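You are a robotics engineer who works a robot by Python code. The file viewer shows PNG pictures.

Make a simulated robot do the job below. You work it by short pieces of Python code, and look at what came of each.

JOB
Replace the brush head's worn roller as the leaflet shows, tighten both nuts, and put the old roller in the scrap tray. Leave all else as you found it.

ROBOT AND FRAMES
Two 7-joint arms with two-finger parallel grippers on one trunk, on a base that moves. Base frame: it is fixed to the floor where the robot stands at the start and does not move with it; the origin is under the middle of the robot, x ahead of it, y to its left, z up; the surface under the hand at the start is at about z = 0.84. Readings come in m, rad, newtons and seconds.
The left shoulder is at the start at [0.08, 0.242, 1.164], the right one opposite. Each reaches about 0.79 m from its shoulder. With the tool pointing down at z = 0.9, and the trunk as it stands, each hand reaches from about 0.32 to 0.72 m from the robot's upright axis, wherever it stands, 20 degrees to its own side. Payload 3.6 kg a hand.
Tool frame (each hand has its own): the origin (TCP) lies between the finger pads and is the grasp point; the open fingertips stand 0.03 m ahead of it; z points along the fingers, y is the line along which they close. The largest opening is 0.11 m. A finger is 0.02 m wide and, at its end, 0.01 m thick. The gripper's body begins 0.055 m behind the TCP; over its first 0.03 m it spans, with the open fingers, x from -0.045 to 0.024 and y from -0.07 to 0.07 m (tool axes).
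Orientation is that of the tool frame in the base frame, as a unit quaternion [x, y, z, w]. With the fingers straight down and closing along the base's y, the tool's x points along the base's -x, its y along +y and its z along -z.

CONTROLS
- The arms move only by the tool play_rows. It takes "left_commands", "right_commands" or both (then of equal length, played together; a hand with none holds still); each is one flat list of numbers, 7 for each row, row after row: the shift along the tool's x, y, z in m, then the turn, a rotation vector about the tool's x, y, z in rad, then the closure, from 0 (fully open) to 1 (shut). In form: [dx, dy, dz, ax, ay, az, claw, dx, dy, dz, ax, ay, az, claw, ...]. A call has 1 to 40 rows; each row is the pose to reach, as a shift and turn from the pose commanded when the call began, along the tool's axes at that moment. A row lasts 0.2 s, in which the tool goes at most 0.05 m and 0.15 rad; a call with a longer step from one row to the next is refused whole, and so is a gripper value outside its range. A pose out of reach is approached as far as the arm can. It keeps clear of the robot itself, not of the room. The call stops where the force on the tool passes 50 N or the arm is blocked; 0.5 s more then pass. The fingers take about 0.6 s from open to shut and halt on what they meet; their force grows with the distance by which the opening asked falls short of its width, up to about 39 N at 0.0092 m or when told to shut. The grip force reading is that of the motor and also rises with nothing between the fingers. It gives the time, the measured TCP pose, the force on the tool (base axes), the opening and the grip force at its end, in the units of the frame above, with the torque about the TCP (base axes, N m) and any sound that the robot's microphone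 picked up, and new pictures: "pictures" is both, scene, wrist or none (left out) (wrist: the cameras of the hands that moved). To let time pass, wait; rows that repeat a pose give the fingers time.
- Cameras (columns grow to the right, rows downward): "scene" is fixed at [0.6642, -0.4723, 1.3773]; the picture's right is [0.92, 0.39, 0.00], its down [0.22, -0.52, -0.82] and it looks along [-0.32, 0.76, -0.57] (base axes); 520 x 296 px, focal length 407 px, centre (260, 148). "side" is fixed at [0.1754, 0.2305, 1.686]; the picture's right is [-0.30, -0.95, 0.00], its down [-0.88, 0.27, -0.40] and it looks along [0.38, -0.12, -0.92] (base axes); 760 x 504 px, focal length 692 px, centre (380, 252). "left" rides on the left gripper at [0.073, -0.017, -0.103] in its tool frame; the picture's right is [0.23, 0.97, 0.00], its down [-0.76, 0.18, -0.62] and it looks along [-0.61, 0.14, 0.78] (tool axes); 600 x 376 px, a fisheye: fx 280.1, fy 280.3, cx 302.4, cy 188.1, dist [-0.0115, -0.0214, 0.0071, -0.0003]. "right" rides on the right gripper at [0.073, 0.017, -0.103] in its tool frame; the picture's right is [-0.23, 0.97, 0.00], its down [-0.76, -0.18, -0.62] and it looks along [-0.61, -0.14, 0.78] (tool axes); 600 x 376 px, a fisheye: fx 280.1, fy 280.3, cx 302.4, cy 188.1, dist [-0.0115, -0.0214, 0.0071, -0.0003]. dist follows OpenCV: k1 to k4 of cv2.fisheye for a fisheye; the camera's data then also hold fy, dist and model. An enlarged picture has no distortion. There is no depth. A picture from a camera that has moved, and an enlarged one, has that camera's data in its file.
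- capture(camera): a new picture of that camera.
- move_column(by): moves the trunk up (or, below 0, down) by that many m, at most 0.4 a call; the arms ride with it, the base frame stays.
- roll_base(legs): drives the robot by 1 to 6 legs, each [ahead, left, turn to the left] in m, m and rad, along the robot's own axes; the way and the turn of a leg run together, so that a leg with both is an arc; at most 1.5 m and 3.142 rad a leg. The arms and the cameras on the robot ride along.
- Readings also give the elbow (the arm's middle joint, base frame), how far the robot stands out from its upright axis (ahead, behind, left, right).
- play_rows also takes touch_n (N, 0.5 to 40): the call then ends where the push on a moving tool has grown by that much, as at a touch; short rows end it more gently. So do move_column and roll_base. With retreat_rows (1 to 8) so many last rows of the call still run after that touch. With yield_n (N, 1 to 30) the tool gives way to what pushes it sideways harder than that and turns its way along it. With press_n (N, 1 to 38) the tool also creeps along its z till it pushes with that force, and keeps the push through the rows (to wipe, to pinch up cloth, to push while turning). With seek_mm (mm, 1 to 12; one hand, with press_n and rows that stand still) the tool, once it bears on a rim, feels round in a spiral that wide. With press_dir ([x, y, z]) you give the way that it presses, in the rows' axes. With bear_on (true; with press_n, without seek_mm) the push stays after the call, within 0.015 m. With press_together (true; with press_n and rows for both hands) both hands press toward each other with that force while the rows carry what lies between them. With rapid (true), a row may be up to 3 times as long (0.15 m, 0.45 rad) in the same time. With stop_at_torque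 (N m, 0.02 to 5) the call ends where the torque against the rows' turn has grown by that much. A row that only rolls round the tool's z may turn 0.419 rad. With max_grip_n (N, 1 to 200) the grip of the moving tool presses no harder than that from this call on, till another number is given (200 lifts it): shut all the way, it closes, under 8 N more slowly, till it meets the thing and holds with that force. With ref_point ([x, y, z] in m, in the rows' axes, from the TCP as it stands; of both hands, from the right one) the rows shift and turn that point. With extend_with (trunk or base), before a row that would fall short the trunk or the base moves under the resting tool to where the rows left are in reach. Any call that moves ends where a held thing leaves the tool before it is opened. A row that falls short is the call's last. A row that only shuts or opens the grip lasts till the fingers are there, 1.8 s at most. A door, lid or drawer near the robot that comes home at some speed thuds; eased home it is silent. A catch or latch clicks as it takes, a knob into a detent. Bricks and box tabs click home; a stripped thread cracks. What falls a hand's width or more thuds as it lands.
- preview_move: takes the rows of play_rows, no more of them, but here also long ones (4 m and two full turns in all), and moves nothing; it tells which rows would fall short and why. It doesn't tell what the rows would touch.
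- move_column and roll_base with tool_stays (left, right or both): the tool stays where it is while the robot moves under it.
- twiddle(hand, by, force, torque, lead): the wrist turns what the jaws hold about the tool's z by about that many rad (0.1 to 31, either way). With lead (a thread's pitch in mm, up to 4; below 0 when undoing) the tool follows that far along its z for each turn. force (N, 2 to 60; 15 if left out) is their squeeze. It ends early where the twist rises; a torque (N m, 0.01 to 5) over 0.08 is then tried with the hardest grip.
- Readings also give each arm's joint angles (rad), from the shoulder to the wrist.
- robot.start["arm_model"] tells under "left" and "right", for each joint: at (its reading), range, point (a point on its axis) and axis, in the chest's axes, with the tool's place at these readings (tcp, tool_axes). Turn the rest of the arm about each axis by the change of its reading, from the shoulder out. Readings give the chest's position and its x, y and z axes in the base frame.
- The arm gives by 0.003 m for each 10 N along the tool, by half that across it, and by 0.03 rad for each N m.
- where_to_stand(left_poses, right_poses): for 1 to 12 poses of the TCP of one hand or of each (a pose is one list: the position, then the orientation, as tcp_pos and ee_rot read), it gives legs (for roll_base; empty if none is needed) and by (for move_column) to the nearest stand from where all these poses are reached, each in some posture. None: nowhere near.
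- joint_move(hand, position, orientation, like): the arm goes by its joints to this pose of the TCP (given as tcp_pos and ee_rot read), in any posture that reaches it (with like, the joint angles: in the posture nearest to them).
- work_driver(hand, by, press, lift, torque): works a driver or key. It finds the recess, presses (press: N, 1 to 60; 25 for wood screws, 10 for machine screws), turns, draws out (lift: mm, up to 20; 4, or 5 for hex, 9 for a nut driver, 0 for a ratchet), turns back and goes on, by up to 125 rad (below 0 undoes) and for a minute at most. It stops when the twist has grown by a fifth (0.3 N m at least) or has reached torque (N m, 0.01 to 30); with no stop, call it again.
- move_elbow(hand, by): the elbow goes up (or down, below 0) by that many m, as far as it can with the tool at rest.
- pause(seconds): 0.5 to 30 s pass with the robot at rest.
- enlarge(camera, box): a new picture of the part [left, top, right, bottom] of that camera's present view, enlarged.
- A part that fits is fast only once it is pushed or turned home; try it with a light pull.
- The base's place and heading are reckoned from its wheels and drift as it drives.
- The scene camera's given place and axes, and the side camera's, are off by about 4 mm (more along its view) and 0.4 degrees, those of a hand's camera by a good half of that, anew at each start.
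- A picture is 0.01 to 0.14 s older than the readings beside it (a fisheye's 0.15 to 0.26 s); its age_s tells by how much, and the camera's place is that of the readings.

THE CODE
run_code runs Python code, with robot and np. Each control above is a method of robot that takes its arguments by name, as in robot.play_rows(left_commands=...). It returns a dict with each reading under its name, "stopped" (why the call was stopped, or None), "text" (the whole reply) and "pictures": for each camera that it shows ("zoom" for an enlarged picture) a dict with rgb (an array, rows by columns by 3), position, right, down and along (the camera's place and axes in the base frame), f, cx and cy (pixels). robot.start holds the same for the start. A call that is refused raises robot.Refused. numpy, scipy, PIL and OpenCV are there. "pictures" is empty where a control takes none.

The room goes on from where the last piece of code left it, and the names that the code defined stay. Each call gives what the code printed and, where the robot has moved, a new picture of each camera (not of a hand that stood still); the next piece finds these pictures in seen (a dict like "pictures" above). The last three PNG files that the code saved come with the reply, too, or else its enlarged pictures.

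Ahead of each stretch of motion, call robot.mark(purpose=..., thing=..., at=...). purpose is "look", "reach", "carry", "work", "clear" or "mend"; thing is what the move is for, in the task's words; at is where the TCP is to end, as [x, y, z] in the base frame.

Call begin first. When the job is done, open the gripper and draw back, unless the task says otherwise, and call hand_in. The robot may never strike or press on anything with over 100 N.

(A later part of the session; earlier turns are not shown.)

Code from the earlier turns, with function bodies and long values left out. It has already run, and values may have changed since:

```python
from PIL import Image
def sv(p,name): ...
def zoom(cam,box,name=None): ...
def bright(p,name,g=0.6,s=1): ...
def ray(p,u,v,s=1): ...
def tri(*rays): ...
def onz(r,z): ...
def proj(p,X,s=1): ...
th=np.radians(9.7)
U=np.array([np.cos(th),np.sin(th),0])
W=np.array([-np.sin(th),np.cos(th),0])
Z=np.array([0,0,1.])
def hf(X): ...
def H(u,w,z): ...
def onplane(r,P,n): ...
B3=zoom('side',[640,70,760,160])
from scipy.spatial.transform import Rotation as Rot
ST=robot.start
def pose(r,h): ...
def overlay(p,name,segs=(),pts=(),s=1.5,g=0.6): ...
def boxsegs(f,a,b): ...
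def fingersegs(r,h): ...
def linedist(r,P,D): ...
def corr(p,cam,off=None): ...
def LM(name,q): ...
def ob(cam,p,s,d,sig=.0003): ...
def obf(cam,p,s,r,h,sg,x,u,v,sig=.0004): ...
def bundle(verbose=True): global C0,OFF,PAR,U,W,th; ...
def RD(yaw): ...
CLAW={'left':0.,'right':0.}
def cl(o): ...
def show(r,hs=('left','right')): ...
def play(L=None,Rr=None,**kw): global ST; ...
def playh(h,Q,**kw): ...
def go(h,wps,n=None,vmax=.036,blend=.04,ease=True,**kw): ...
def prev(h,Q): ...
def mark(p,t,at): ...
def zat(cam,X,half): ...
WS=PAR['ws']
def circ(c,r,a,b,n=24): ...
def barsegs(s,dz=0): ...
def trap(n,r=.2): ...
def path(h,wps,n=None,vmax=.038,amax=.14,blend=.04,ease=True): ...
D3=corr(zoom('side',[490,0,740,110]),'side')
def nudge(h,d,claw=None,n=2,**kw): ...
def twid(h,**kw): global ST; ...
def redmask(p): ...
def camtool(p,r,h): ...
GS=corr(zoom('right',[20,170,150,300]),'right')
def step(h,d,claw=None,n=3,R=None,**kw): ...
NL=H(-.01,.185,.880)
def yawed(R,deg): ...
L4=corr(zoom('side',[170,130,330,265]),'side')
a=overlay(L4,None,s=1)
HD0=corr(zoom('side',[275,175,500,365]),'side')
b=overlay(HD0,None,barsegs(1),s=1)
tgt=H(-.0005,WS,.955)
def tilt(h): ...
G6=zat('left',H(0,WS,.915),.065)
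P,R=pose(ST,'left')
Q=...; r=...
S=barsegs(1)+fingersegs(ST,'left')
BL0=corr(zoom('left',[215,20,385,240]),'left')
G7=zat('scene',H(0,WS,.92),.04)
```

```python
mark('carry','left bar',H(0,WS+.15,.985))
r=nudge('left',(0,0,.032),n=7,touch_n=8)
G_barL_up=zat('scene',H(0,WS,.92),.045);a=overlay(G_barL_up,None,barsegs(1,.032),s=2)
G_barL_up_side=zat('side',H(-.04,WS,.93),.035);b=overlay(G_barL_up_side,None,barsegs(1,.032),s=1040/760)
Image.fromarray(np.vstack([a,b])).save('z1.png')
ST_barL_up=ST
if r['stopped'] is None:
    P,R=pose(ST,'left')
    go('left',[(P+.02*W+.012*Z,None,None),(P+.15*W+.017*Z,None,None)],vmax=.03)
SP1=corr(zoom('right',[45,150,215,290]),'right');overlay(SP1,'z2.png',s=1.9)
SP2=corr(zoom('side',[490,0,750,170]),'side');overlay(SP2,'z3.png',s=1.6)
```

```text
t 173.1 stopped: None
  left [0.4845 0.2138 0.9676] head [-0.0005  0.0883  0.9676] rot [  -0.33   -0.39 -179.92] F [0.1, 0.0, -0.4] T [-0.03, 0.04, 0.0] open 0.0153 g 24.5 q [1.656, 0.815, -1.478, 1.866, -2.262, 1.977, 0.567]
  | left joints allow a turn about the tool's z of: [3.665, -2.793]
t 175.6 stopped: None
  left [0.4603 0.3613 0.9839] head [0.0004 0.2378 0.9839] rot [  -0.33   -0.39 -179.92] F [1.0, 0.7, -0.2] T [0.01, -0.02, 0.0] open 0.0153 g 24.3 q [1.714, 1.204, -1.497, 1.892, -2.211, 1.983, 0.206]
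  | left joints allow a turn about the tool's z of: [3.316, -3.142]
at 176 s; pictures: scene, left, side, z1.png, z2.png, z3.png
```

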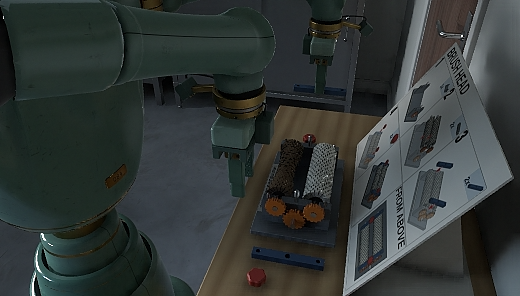

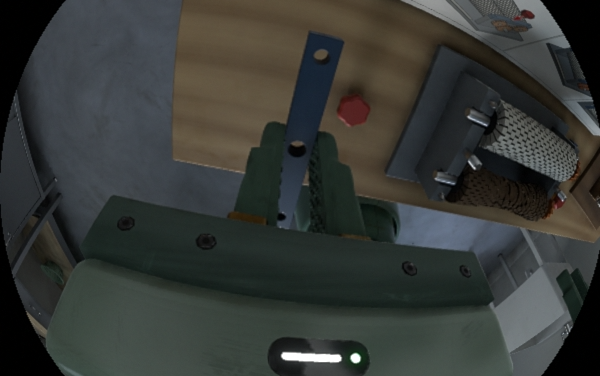

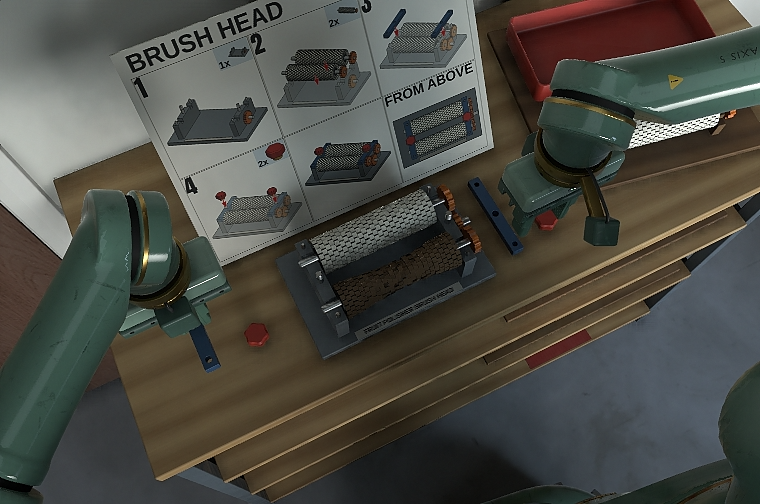

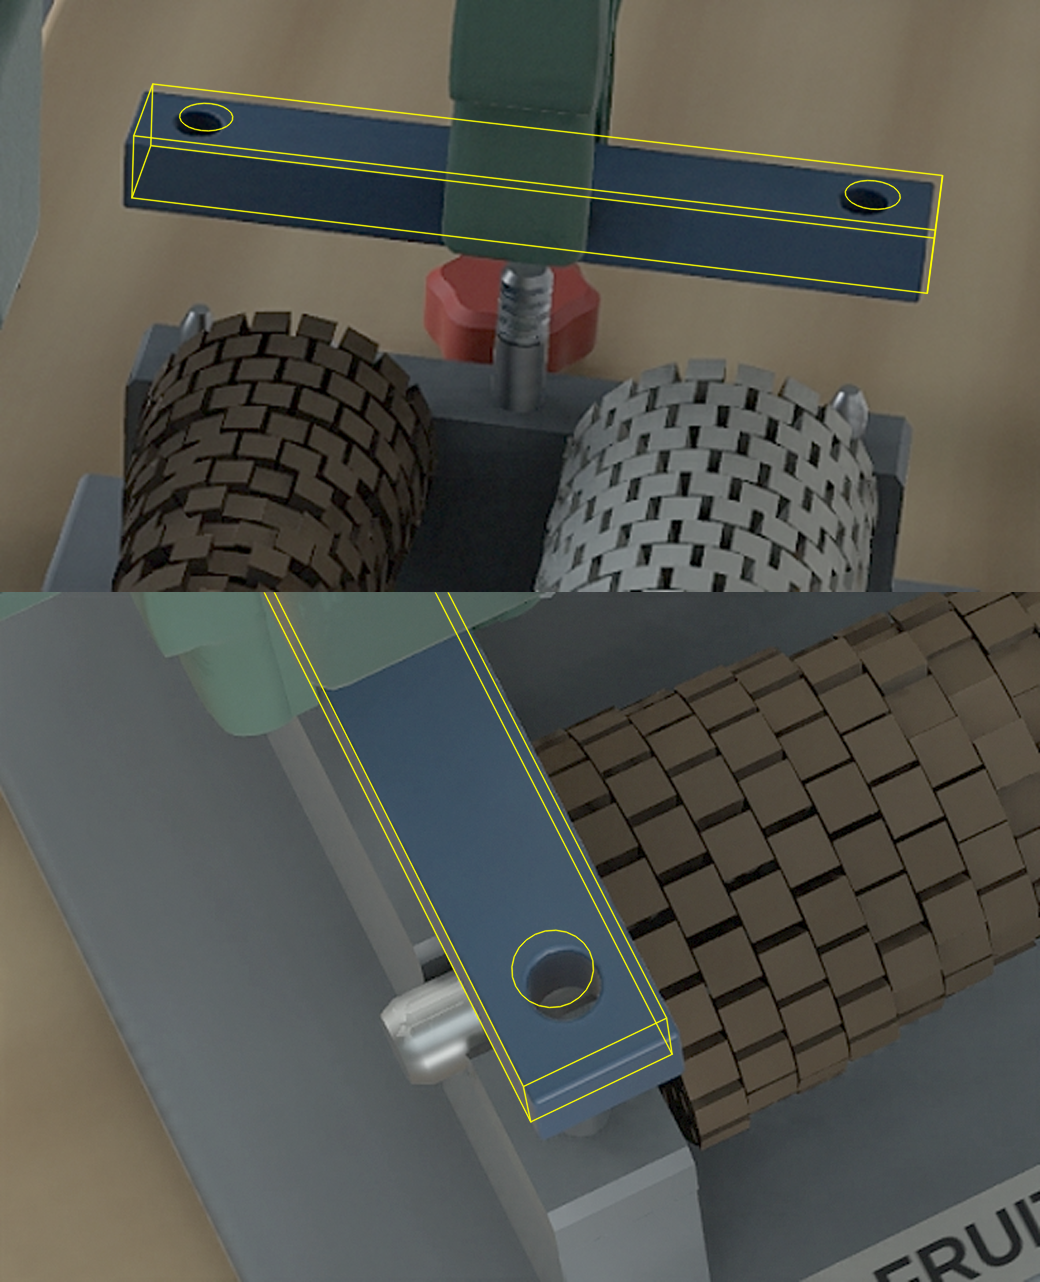

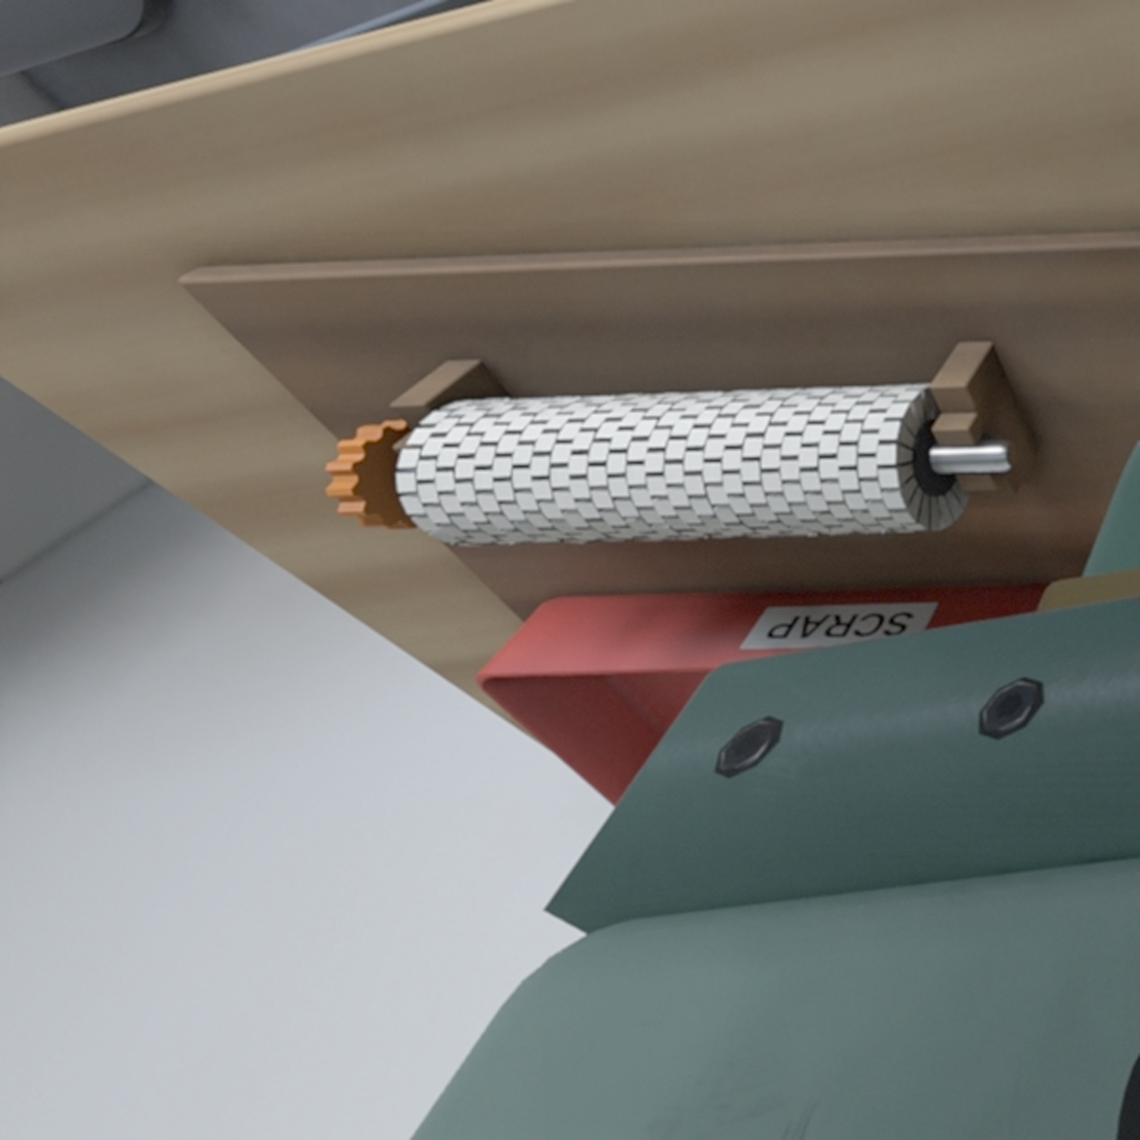

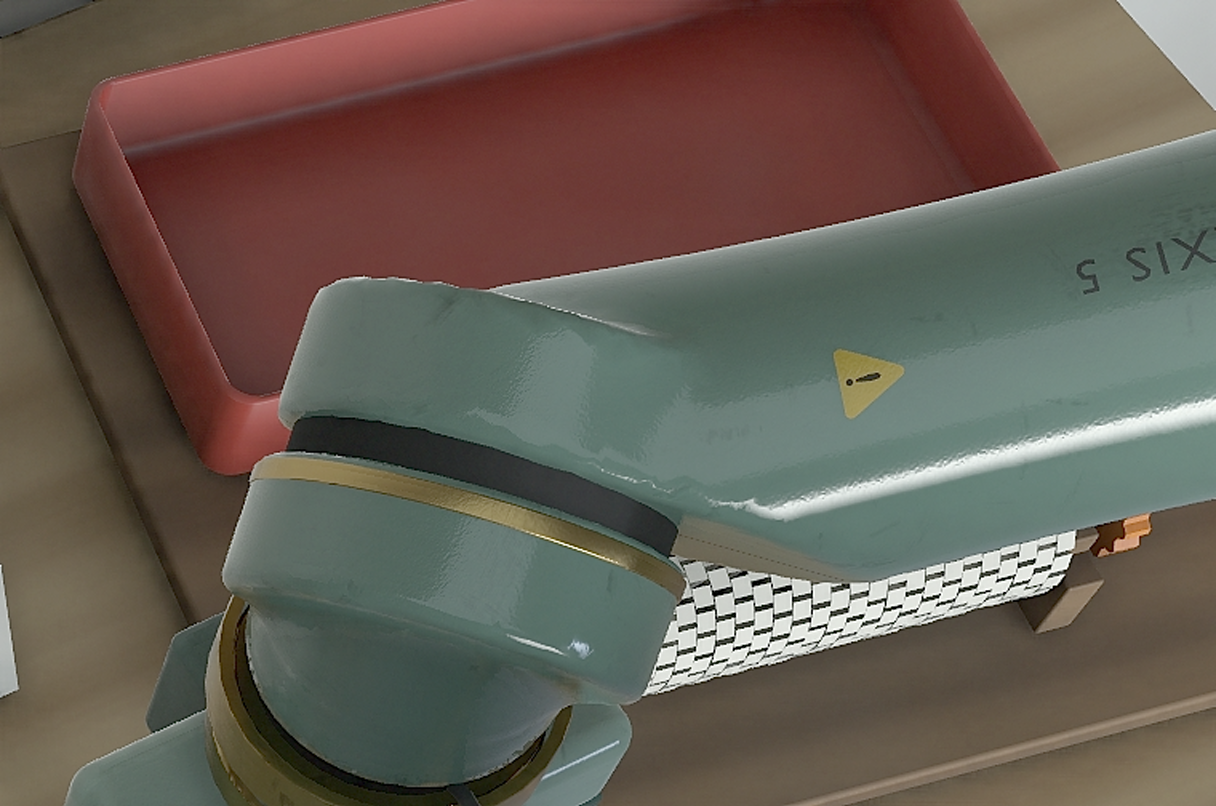

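```python
B3c=corr(B3,'side')
T={}
for k,v in dict(axle_end=[(D3,452,641,1.5),(SP1,1007,458,1.9)],
   cradleL_foot_out=[(D3,486,753,1.5),(SP1,993,342,1.9)],cradleL_foot_in=[(D3,521,745,1.5),(SP1,959,343,1.9)],
   cradleR_foot_in=[(B3c,733,548,1.5),(SP1,480,360,1.9)],cradleR_top_out=[(B3c,852,455,1.5),(SP1,391,406,1.9)],
   tray_NR_top=[(D3,1040,190,1.5),(SP1,479,679,1.9)]).items():
    T[k],e=tri(*[ray(*a) for a in v]);print(k,T[k],e)
zt=T['tray_NR_top'][2]
for k,a in dict(NL=(SP2,230,400,1.6),FL=(SP2,95,82,1.6),far_edge=(SP2,440,2,1.6),right_edge=(SP2,958,0,1.6)).items(): T[k]=onz(ray(*a),zt);print(k,T[k])
zb=T['cradleL_foot_in'][2]
for k,a in dict(NLb=(SP2,212,479,1.6),FLb=(SP2,70,175,1.6),NRb=(SP1,545,597,1.9)).items(): print(k,onz(ray(*a),zb))
print('axle at gear',onz(ray(B3c,843,308,1.5),T['axle_end'][2]))
d=T['cradleL_foot_in']-T['cradleR_foot_in'];print(np.degrees(np.arctan2(-d[0],d[1])),np.linalg.norm(d))
d=T['NL']-T['tray_NR_top'];print(np.degrees(np.arctan2(-d[0],d[1])),np.linalg.norm(d))
TC=(T['FL']+T['tray_NR_top'])/2;print(TC)
HD1=zat('side',H(-.033,WS,.9),.035);a=overlay(HD1,None,s=1.2)
HD2=zat('side',H(-.033,-WS,.9),.035);b=overlay(HD2,None,s=1.2)
Image.fromarray(np.vstack([a,b])).save('z1.png')
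HD3=zat('scene',H(-.02,-.1,.895),.035);overlay(HD3,'z2.png',s=2.2)
HD4=corr(zoom('left',[420,150,490,215]),'left');overlay(HD4,'z3.png',s=1.4)
```

```text
axle_end [ 0.5821 -0.1892  0.8802] [0.0001 0.0001]
cradleL_foot_out [ 0.5598 -0.1997  0.846 ] [0.0008 0.0008]
cradleL_foot_in [ 0.559  -0.2108  0.8466] [0.0008 0.0008]
cradleR_foot_in [ 0.556  -0.3757  0.8468] [0.0004 0.0004]
cradleR_top_out [ 0.5555 -0.3855  0.871 ] [0.0005 0.0005]
tray_NR_top [ 0.6779 -0.4308  0.8869] [0.001 0.001]
NL [ 0.6825 -0.1561  0.8869]
FL [ 0.8081 -0.1623  0.8869]
far_edge [ 0.8056 -0.2788  0.8869]
right_edge [ 0.7572 -0.4359  0.8869]
NLb [ 0.6822 -0.1589  0.8466]
FLb [ 0.8064 -0.1602  0.8466]
NRb [ 0.6787 -0.4341  0.8466]
axle at gear [ 0.5769 -0.3911  0.8802]
-1.0536621782530002 0.16488630804222662
-0.9646431296782267 0.2747090166736088
[ 0.743  -0.2965  0.8869]
at 176 s; pictures: z1.png, z2.png, z3.png
```

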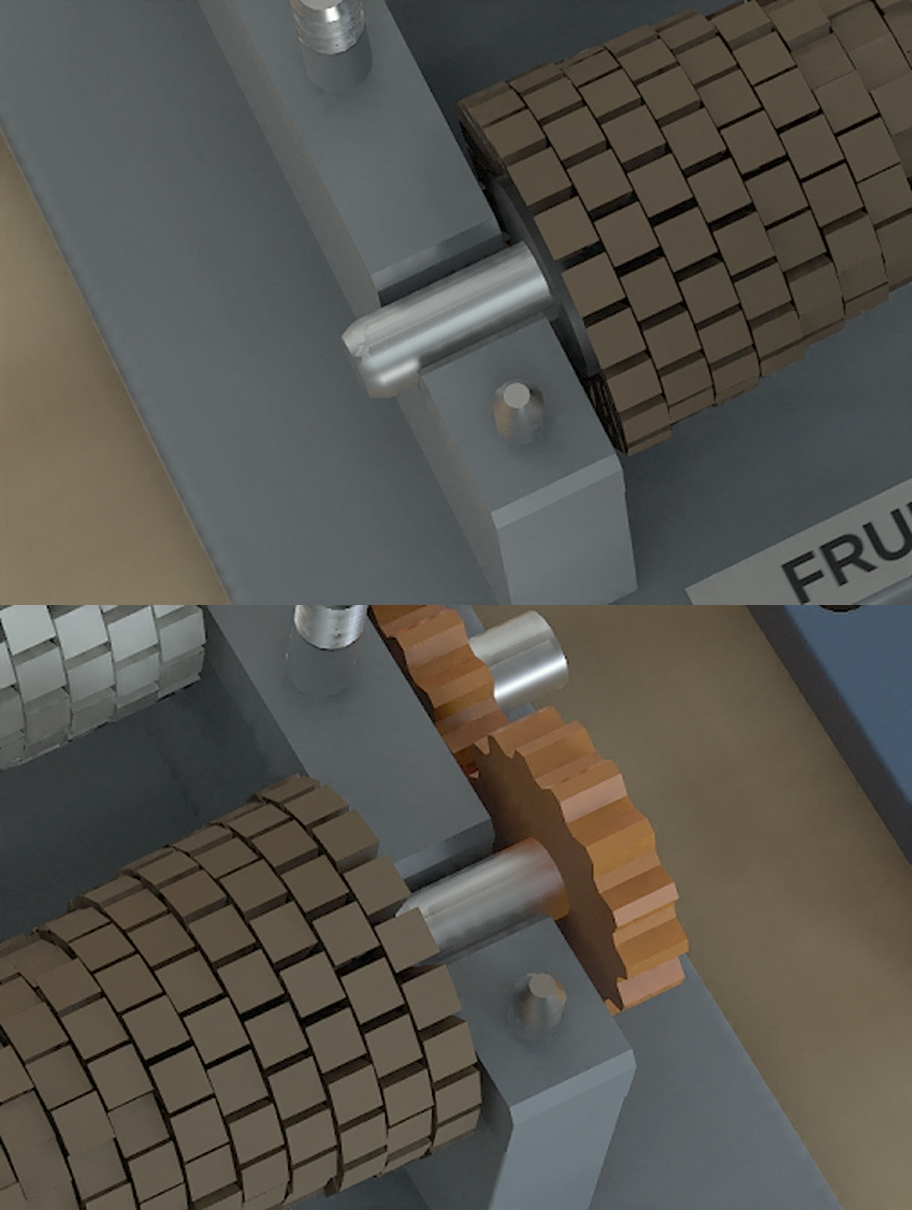

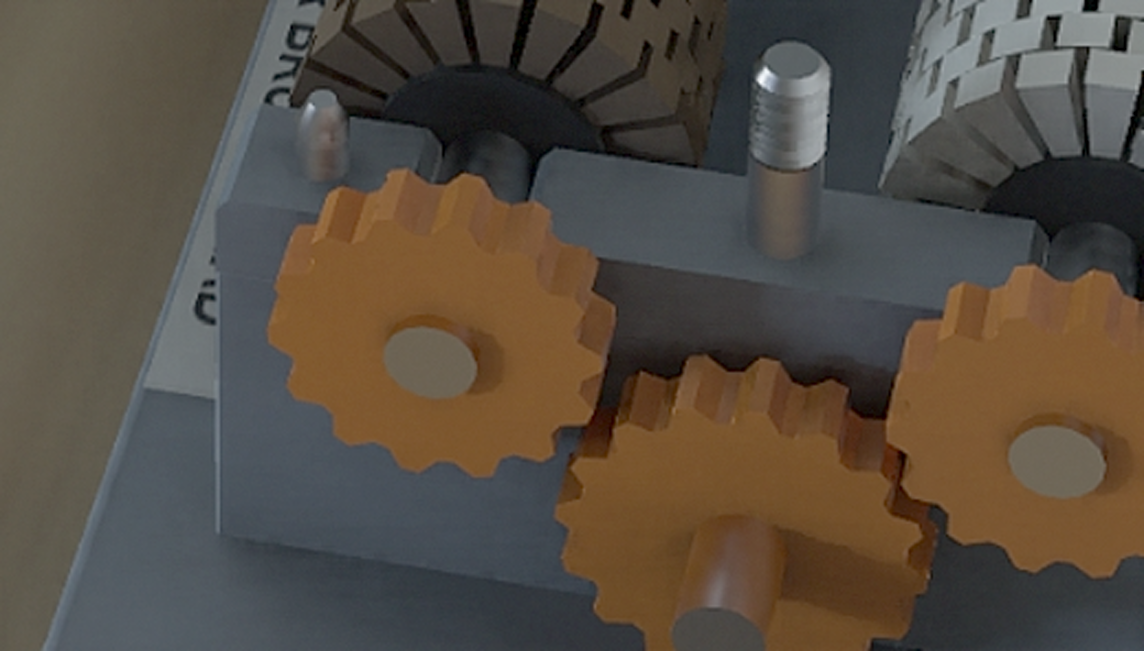

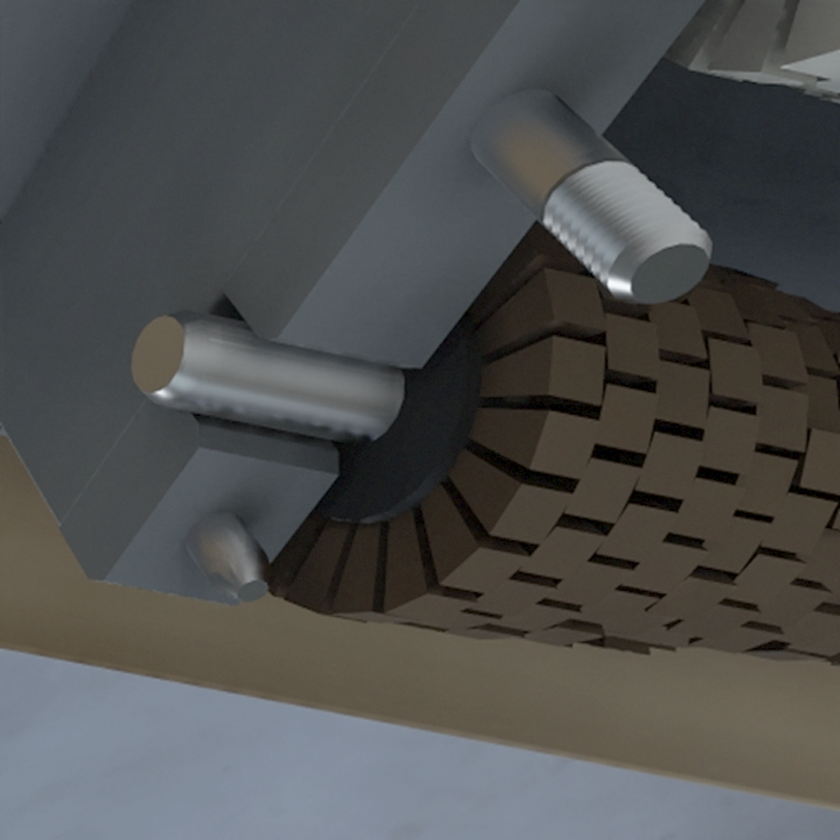

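```python
def rowsabs(h,poses):
    P,R=pose(ST,h);return np.array([np.r_[(np.array(p)-P)@R,Rot.from_matrix(R.T@r).as_rotvec(),CLAW[h]] for p,r in poses])
RR=RD(th-np.pi/2);RT=RD(np.radians(-91.2))
def lean(R,deg): return Rot.from_rotvec(np.radians(-deg)*np.array([np.sin(np.radians(1.2)),1,0])).as_matrix()@R
for a in (0,10,15,20,25,30):
    Rl=lean(RT,a);p=np.array([.738,-.2965,.873])-.02*Rl[:,2]
    print(a,Rl[:,2]);prev('right',rowsabs('right',[(H(-.0335,-.004,1.0),RR),(H(-.0335,-.004,.915),RR),(H(-.0335,-.004,1.0),RR),(p+.08*Z,Rl),(p,Rl)]))
prev('right',rowsabs('right',[(H(-.0335,-.004,1.0),RR),([.58,-.295,.98],RT),([.58,-.295,.898],RT)]))
q=lambda R:list(Rot.from_matrix(R).as_quat())
print(robot.where_to_stand(right_poses=[[.738,-.2965,.893]+q(RT),[.738,-.2965,.96]+q(RT),[.58,-.295,.898]+q(RT),list(H(-.0335,-.004,.915))+q(RR)])['text'])
print(robot.where_to_stand(right_poses=[[.738,-.2965,.893]+q(RT)])['text'])
```

```text
0 [ 0.  0. -1.]
right hand would fall short: row 4, 5 (row 4: the arm is stretched; short by 0.102 m and 0.035 rad; the last pose is in reach with the trunk moved by -0.15 m; with extend_with the robot looks for a place from which the rows are in reach)
10 [ 0.1736 -0.0036 -0.9848]
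right hand would fall short: row 4, 5 (row 4: the arm is stretched; short by 0.038 m and 0.017 rad; the last pose is in reach with the trunk moved by -0.2 m; with extend_with the robot looks for a place from which the rows are in reach)
15 [ 0.2588 -0.0054 -0.9659]
right hand would fall short: row 4, 5 (row 4: the arm is stretched; short by 0.006 m and 0.0 rad; the last pose is in reach with the trunk moved by -0.15 m; with extend_with the robot looks for a place from which the rows are in reach)
20 [ 0.342  -0.0072 -0.9397]
every row is in reach
25 [ 0.4226 -0.0089 -0.9063]
every row is in reach
30 [ 0.5    -0.0105 -0.866 ]
every row is in reach
every row is in reach
legs: [[0.075, -0.075, 0.0], [0.0, 0.0, 0.262]]
by: -0.2
legs: [[0.15, -0.15, 0.0]]
by: -0.1
at 176 s; pictures: scene, side
```

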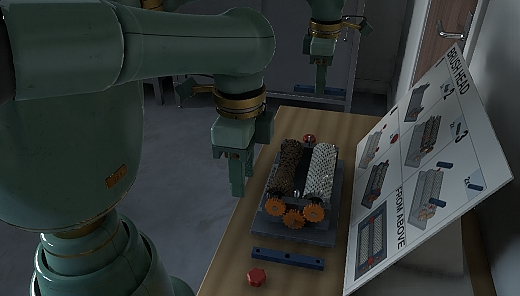

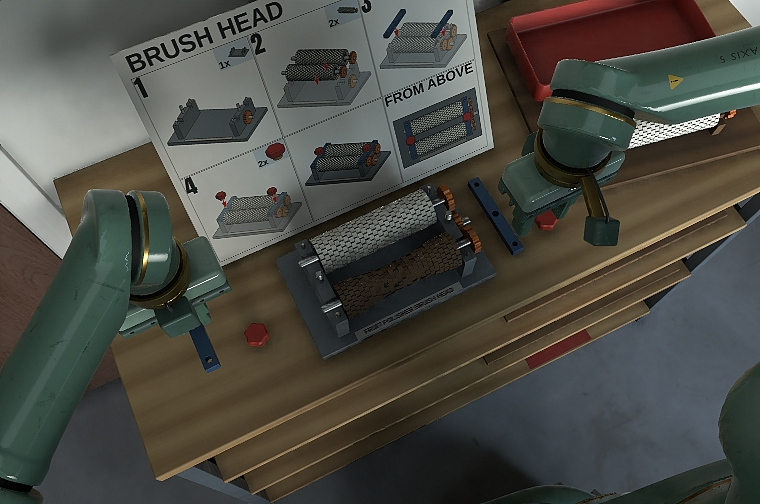

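```python
tgt=H(-.0335,-.004,.917)
mark('reach','worn roller',tgt)
Q=path('right',[(H(-.0335,-.004,.995),RR,cl(.055)),(tgt,None,None)],vmax=.025,blend=.025)
r=playh('right',Q)
print(tilt('right'))
if r['stopped'] is None and np.linalg.norm(r['right_contact_force'])<3:
    r=playh('right',np.array([[0,0,0,0,0,0,cl(.048)],[0,0,0,0,0,0,1.]]),max_grip_n=30)
ST_old_on=ST
OL0=corr(zoom('right',[170,0,430,240]),'right');overlay(OL0,'z1.png',s=1.5)
```

```text
t 179.4 stopped: None
  right [0.4684 0.1167 0.9158] head [-0.0327 -0.0047  0.9158] rot [  0.     0.   -89.86] F [0.0, 0.6, -0.2] T [0.02, 0.02, -0.01] open 0.053 g 0.1 q [1.871, -0.225, -1.951, 1.185, -1.71, 1.477, -0.831]
  | right joints allow a turn about the tool's z of: [3.84, -2.094]
('z.U,z.W deg', array([0., 0.]), 'yaw', np.float64(-89.86))
t 180.5 stopped: None
  right [0.4682 0.1161 0.9159] head [-0.033  -0.0053  0.9159] rot [ -0.01   0.13 -89.86] F [-1.1, 0.0, 1.7] T [-0.03, 0.05, 0.02] open 0.0469 g 27.2 q [1.871, -0.225, -1.951, 1.182, -1.709, 1.478, -0.836]
  | left_mean force: [-0.34, 0.01, -0.6]
  | right_mean force: [-0.47, 0.27, 0.58]
  | right joints allow a turn about the tool's z of: [3.84, -2.094]
at 181 s; pictures: scene, right, side, z1.png
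```

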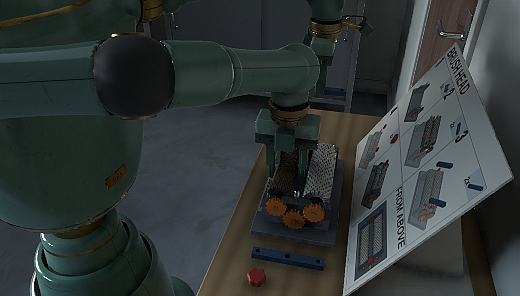

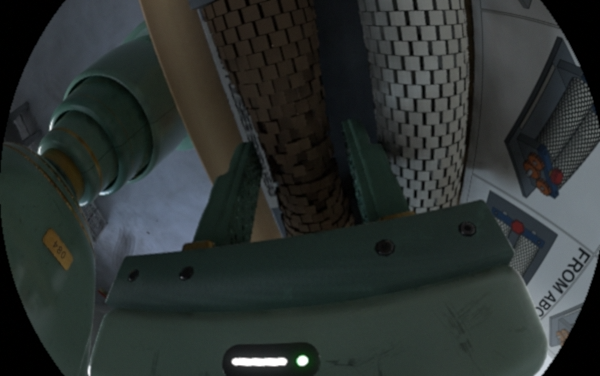

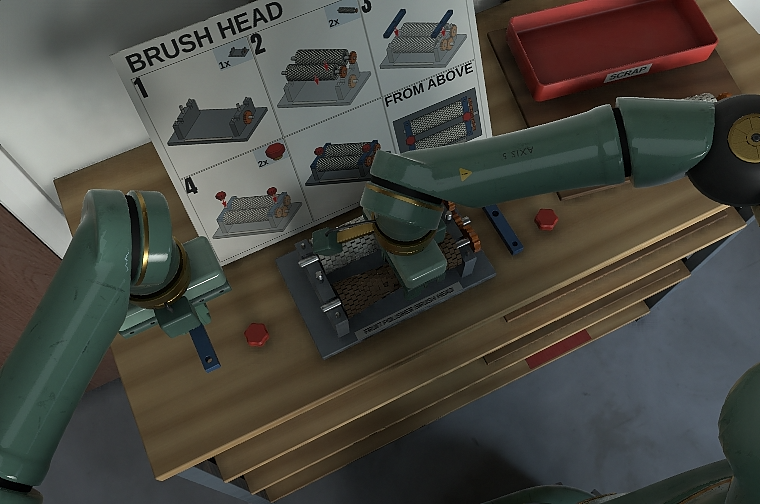

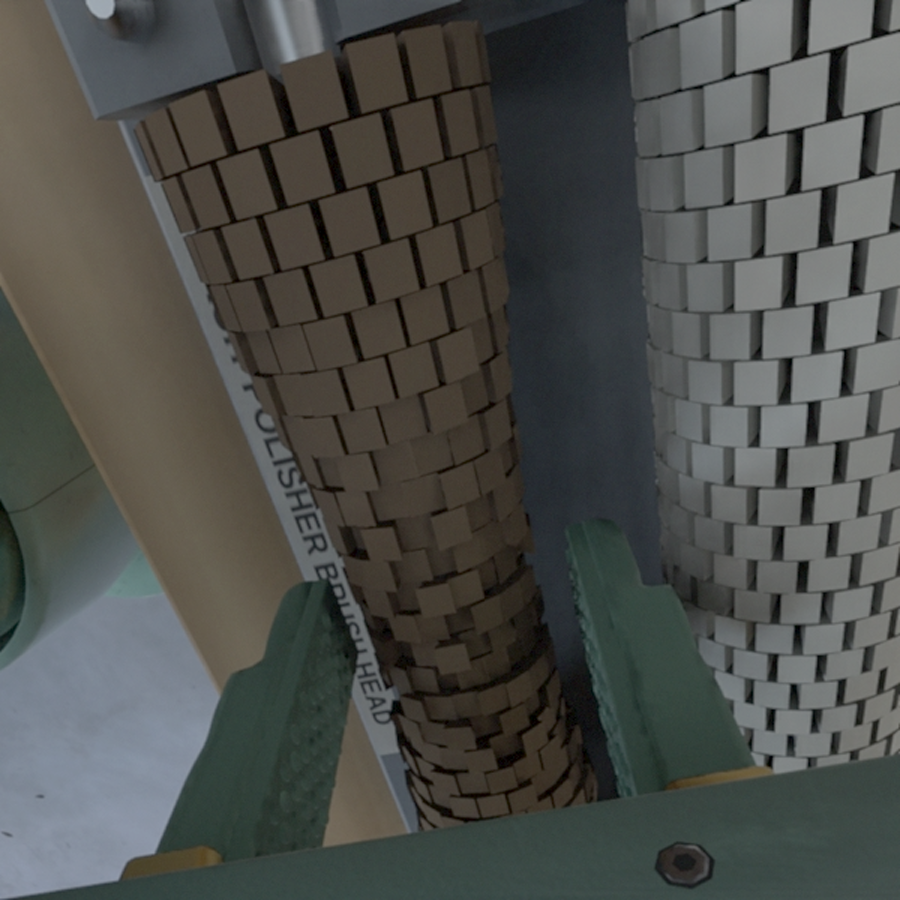

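```python
Rl=lean(RT,20);PT=np.array([.742,-.2965,.8725])-.0197*Rl[:,2]
mark('carry','worn roller',PT)
r=nudge('right',(0,0,.03),n=6,touch_n=10)
OL1=zat('scene',H(-.033,-.02,.92),.09);overlay(OL1,'z1.png',pts=[H(-.0335,-.1096,.9263)],s=2)
OL2=zat('side',H(-.033,0,.92),.11);overlay(OL2,'z2.png',pts=[H(-.0335,.102,.9263)],s=1.4)
```

```text
t 182.1 stopped: None
  right [0.4687 0.1165 0.9479] head [-0.0325 -0.0049  0.9479] rot [ -0.01   0.13 -89.86] F [0.3, 0.3, -2.1] T [-0.01, 0.01, 0.02] open 0.0469 g 26.7 q [1.934, -0.213, -1.922, 1.203, -1.684, 1.525, -0.857]
  | right joints allow a turn about the tool's z of: [3.84, -2.094]
at 182 s; pictures: scene, right, side, z1.png, z2.png
```

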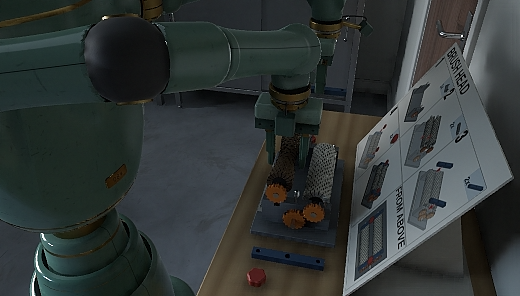

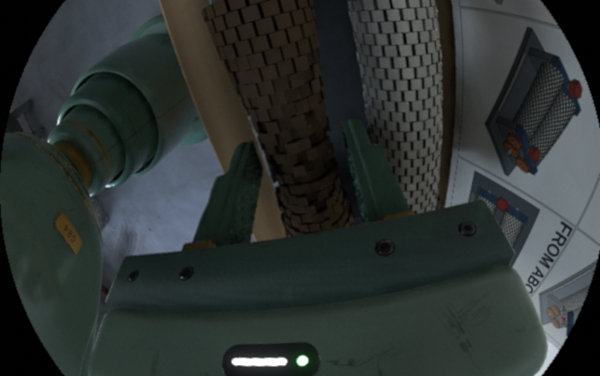

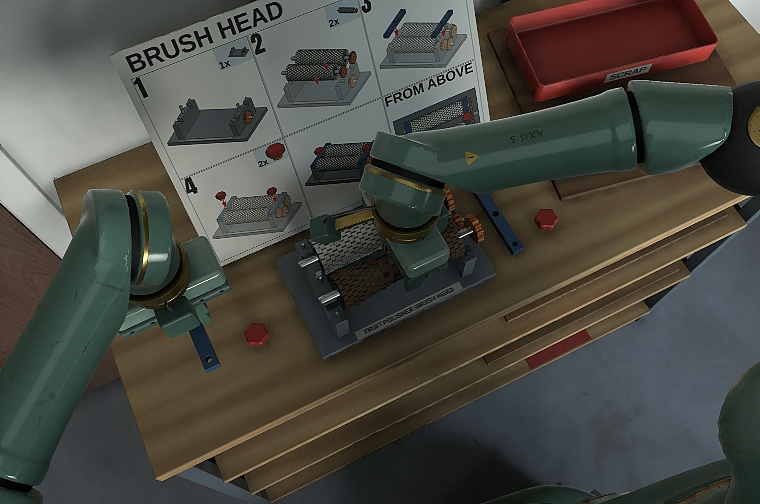

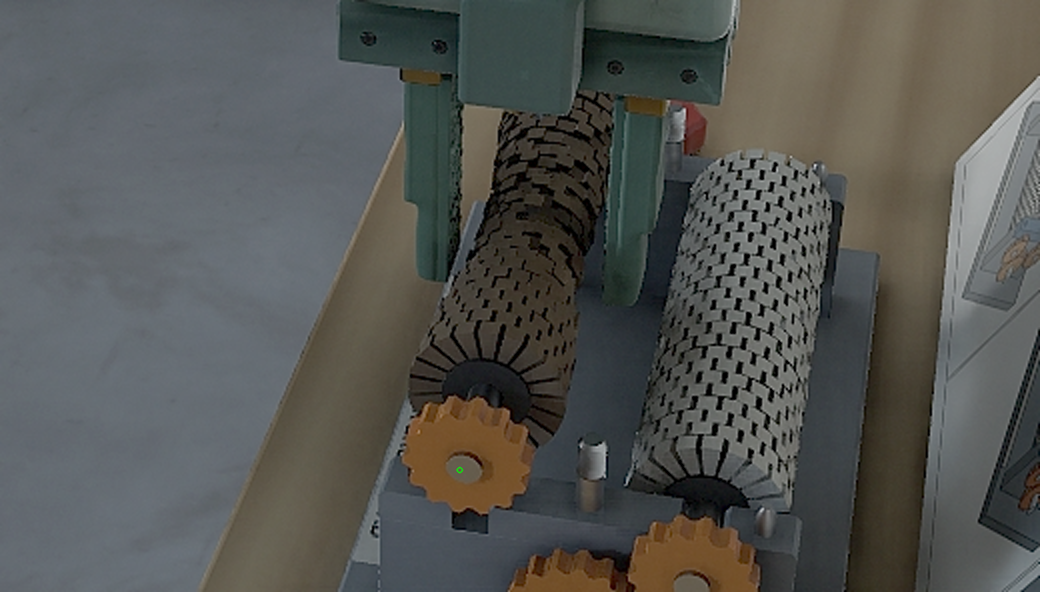

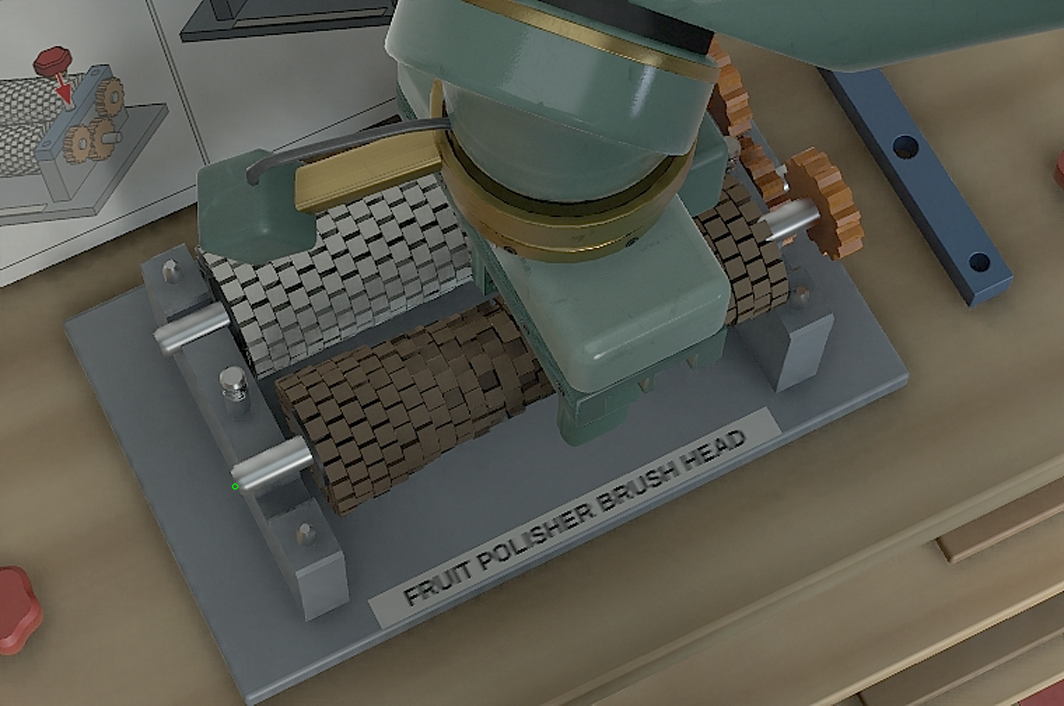

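```python
P,R=pose(ST,'right')
Q=path('right',[(P+.05*Z,None,None),(np.array([.57,-.24,1.0]),lean(RT,10),None),(PT+np.array([-.012,0,.085]),Rl,None),(PT+.008*Z,None,None)],vmax=.034,blend=.05)
pv=robot.preview_move(right_commands=[float(x) for x in Q.ravel()])['text'];print(pv,len(Q))
if pv.startswith('every row'):
    r=playh('right',Q)
    if r['stopped'] is None:
        r=nudge('right',(0,0,-.014),n=8,touch_n=3)
TR1=corr(zoom('side',[490,0,750,170]),'side');overlay(TR1,'z1.png',s=1.6)
EM=zat('side',H(-.033,0,.9),.11);overlay(EM,'z2.png',s=1.4)
print(ST['chest position'],ST['left_tcp_pos'])
```

```text
every row is in reach 23
t 187.1 stopped: None
  right [ 0.7333 -0.297   0.8987] head [ 0.1588 -0.457   0.8987] rot [ 17.36 -14.89 -99.85] F [-0.2, 0.4, -3.2] T [0.0, -0.04, -0.02] open 0.0469 g 27.5 q [1.677, 0.307, -1.932, 0.48, -1.644, 1.176, -1.696]
  | right joints allow a turn about the tool's z of: [4.712, -1.222]
t 188.4 stopped: stopped in row 4 (right hand): the force on the tool changed by as much as was asked; the commanded pose now lies on the row's line, as far along as the tool got
  right [ 0.7347 -0.2978  0.8957] head [ 0.1601 -0.4581  0.8957] rot [ 17.34 -14.88 -99.77] F [0.2, 0.5, -0.5] T [-0.03, 0.01, 0.0] open 0.0469 g 27.4 q [1.67, 0.3, -1.929, 0.464, -1.642, 1.173, -1.705]
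  | right joints allow a turn about the tool's z of: [4.712, -1.222]
  | stopped in row 4 (right hand): the force on the tool changed by as much as was asked; the commanded pose now lies on the row's line, as far along as the tool got
[0.0606, -0.0003, 1.164] [0.4601, 0.3613, 0.9838]
at 188 s; pictures: scene, right, side, z1.png, z2.png
```

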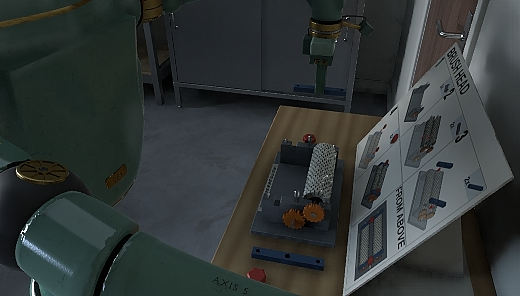

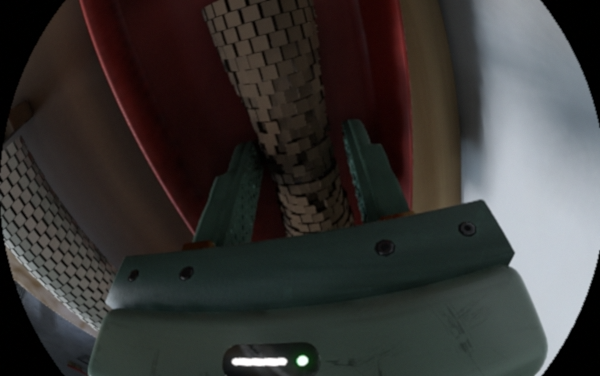

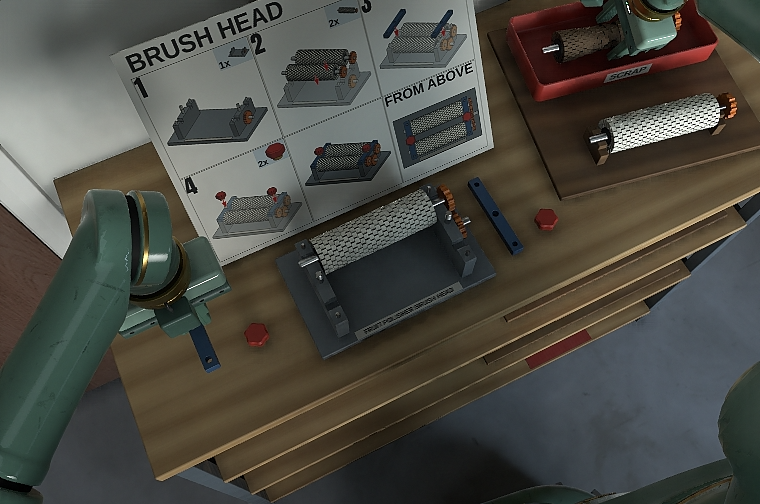

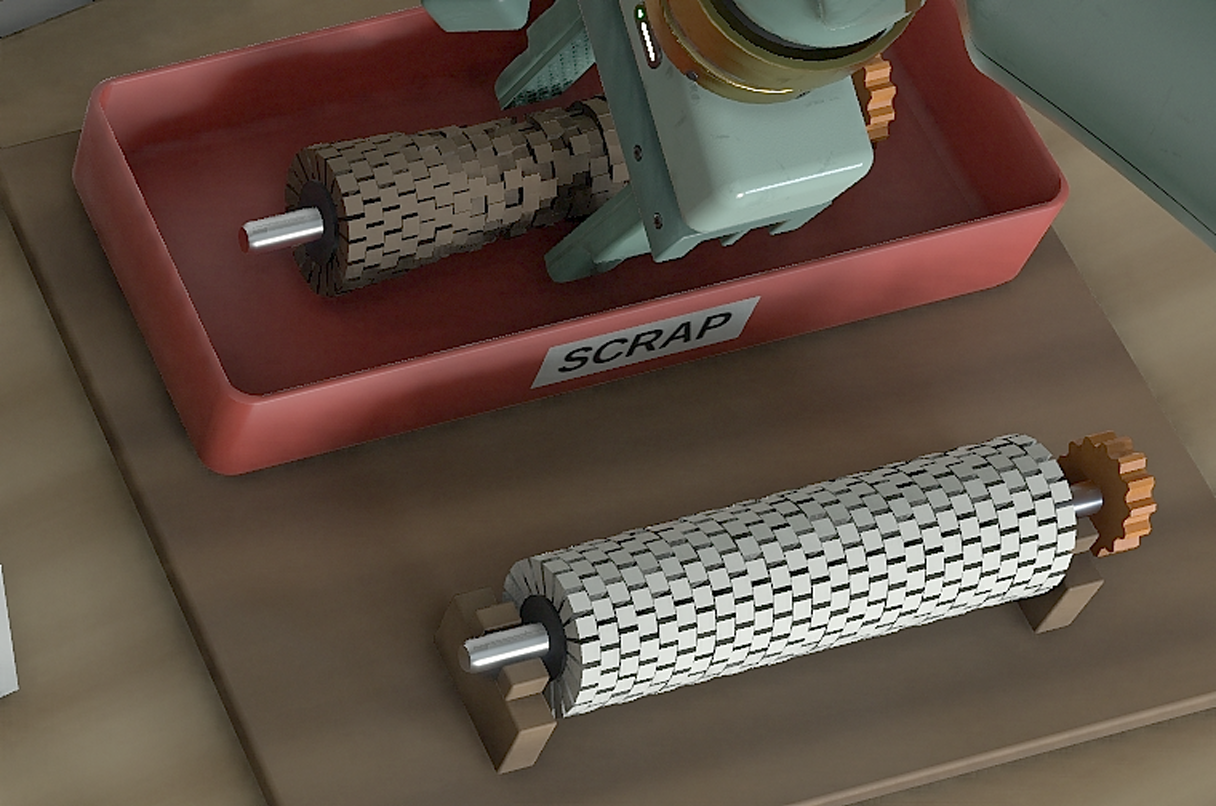

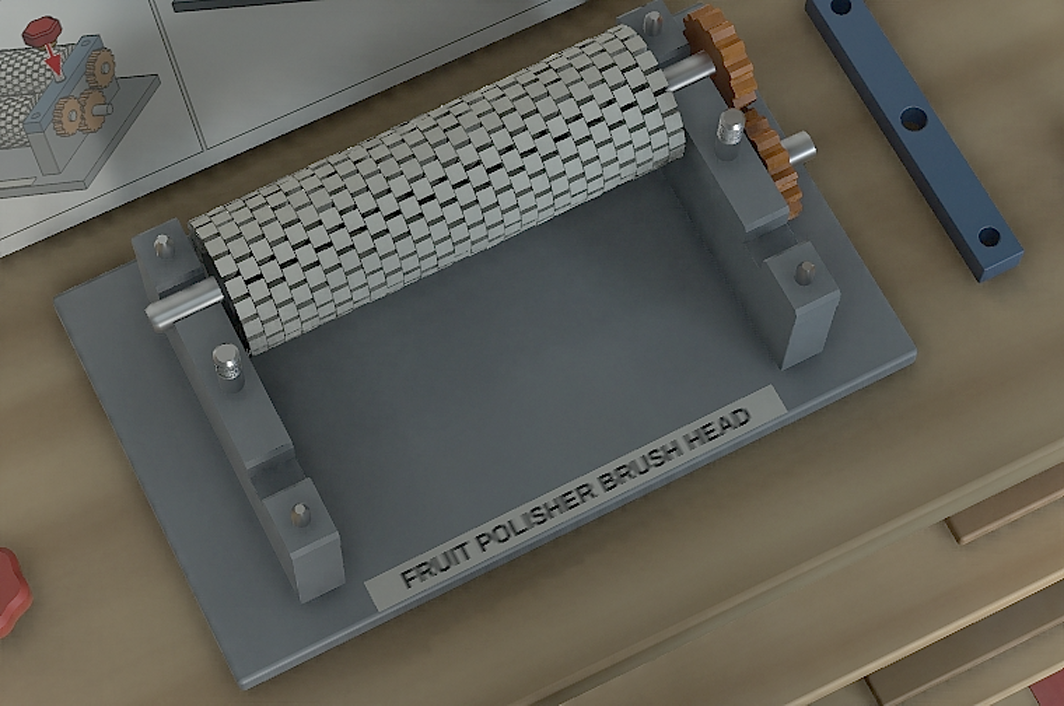

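```python
N1=zat('side',[.582,-.205,.88],.035);a=overlay(N1,None,s=1.2)
N2=zat('side',[.577,-.385,.88],.035);b=overlay(N2,None,s=1.2)
Image.fromarray(np.vstack([a,b])).save('z1.png')
overlay(GS,'z2.png',s=1.6)
```

```text
at 188 s; pictures: z1.png, z2.png
```

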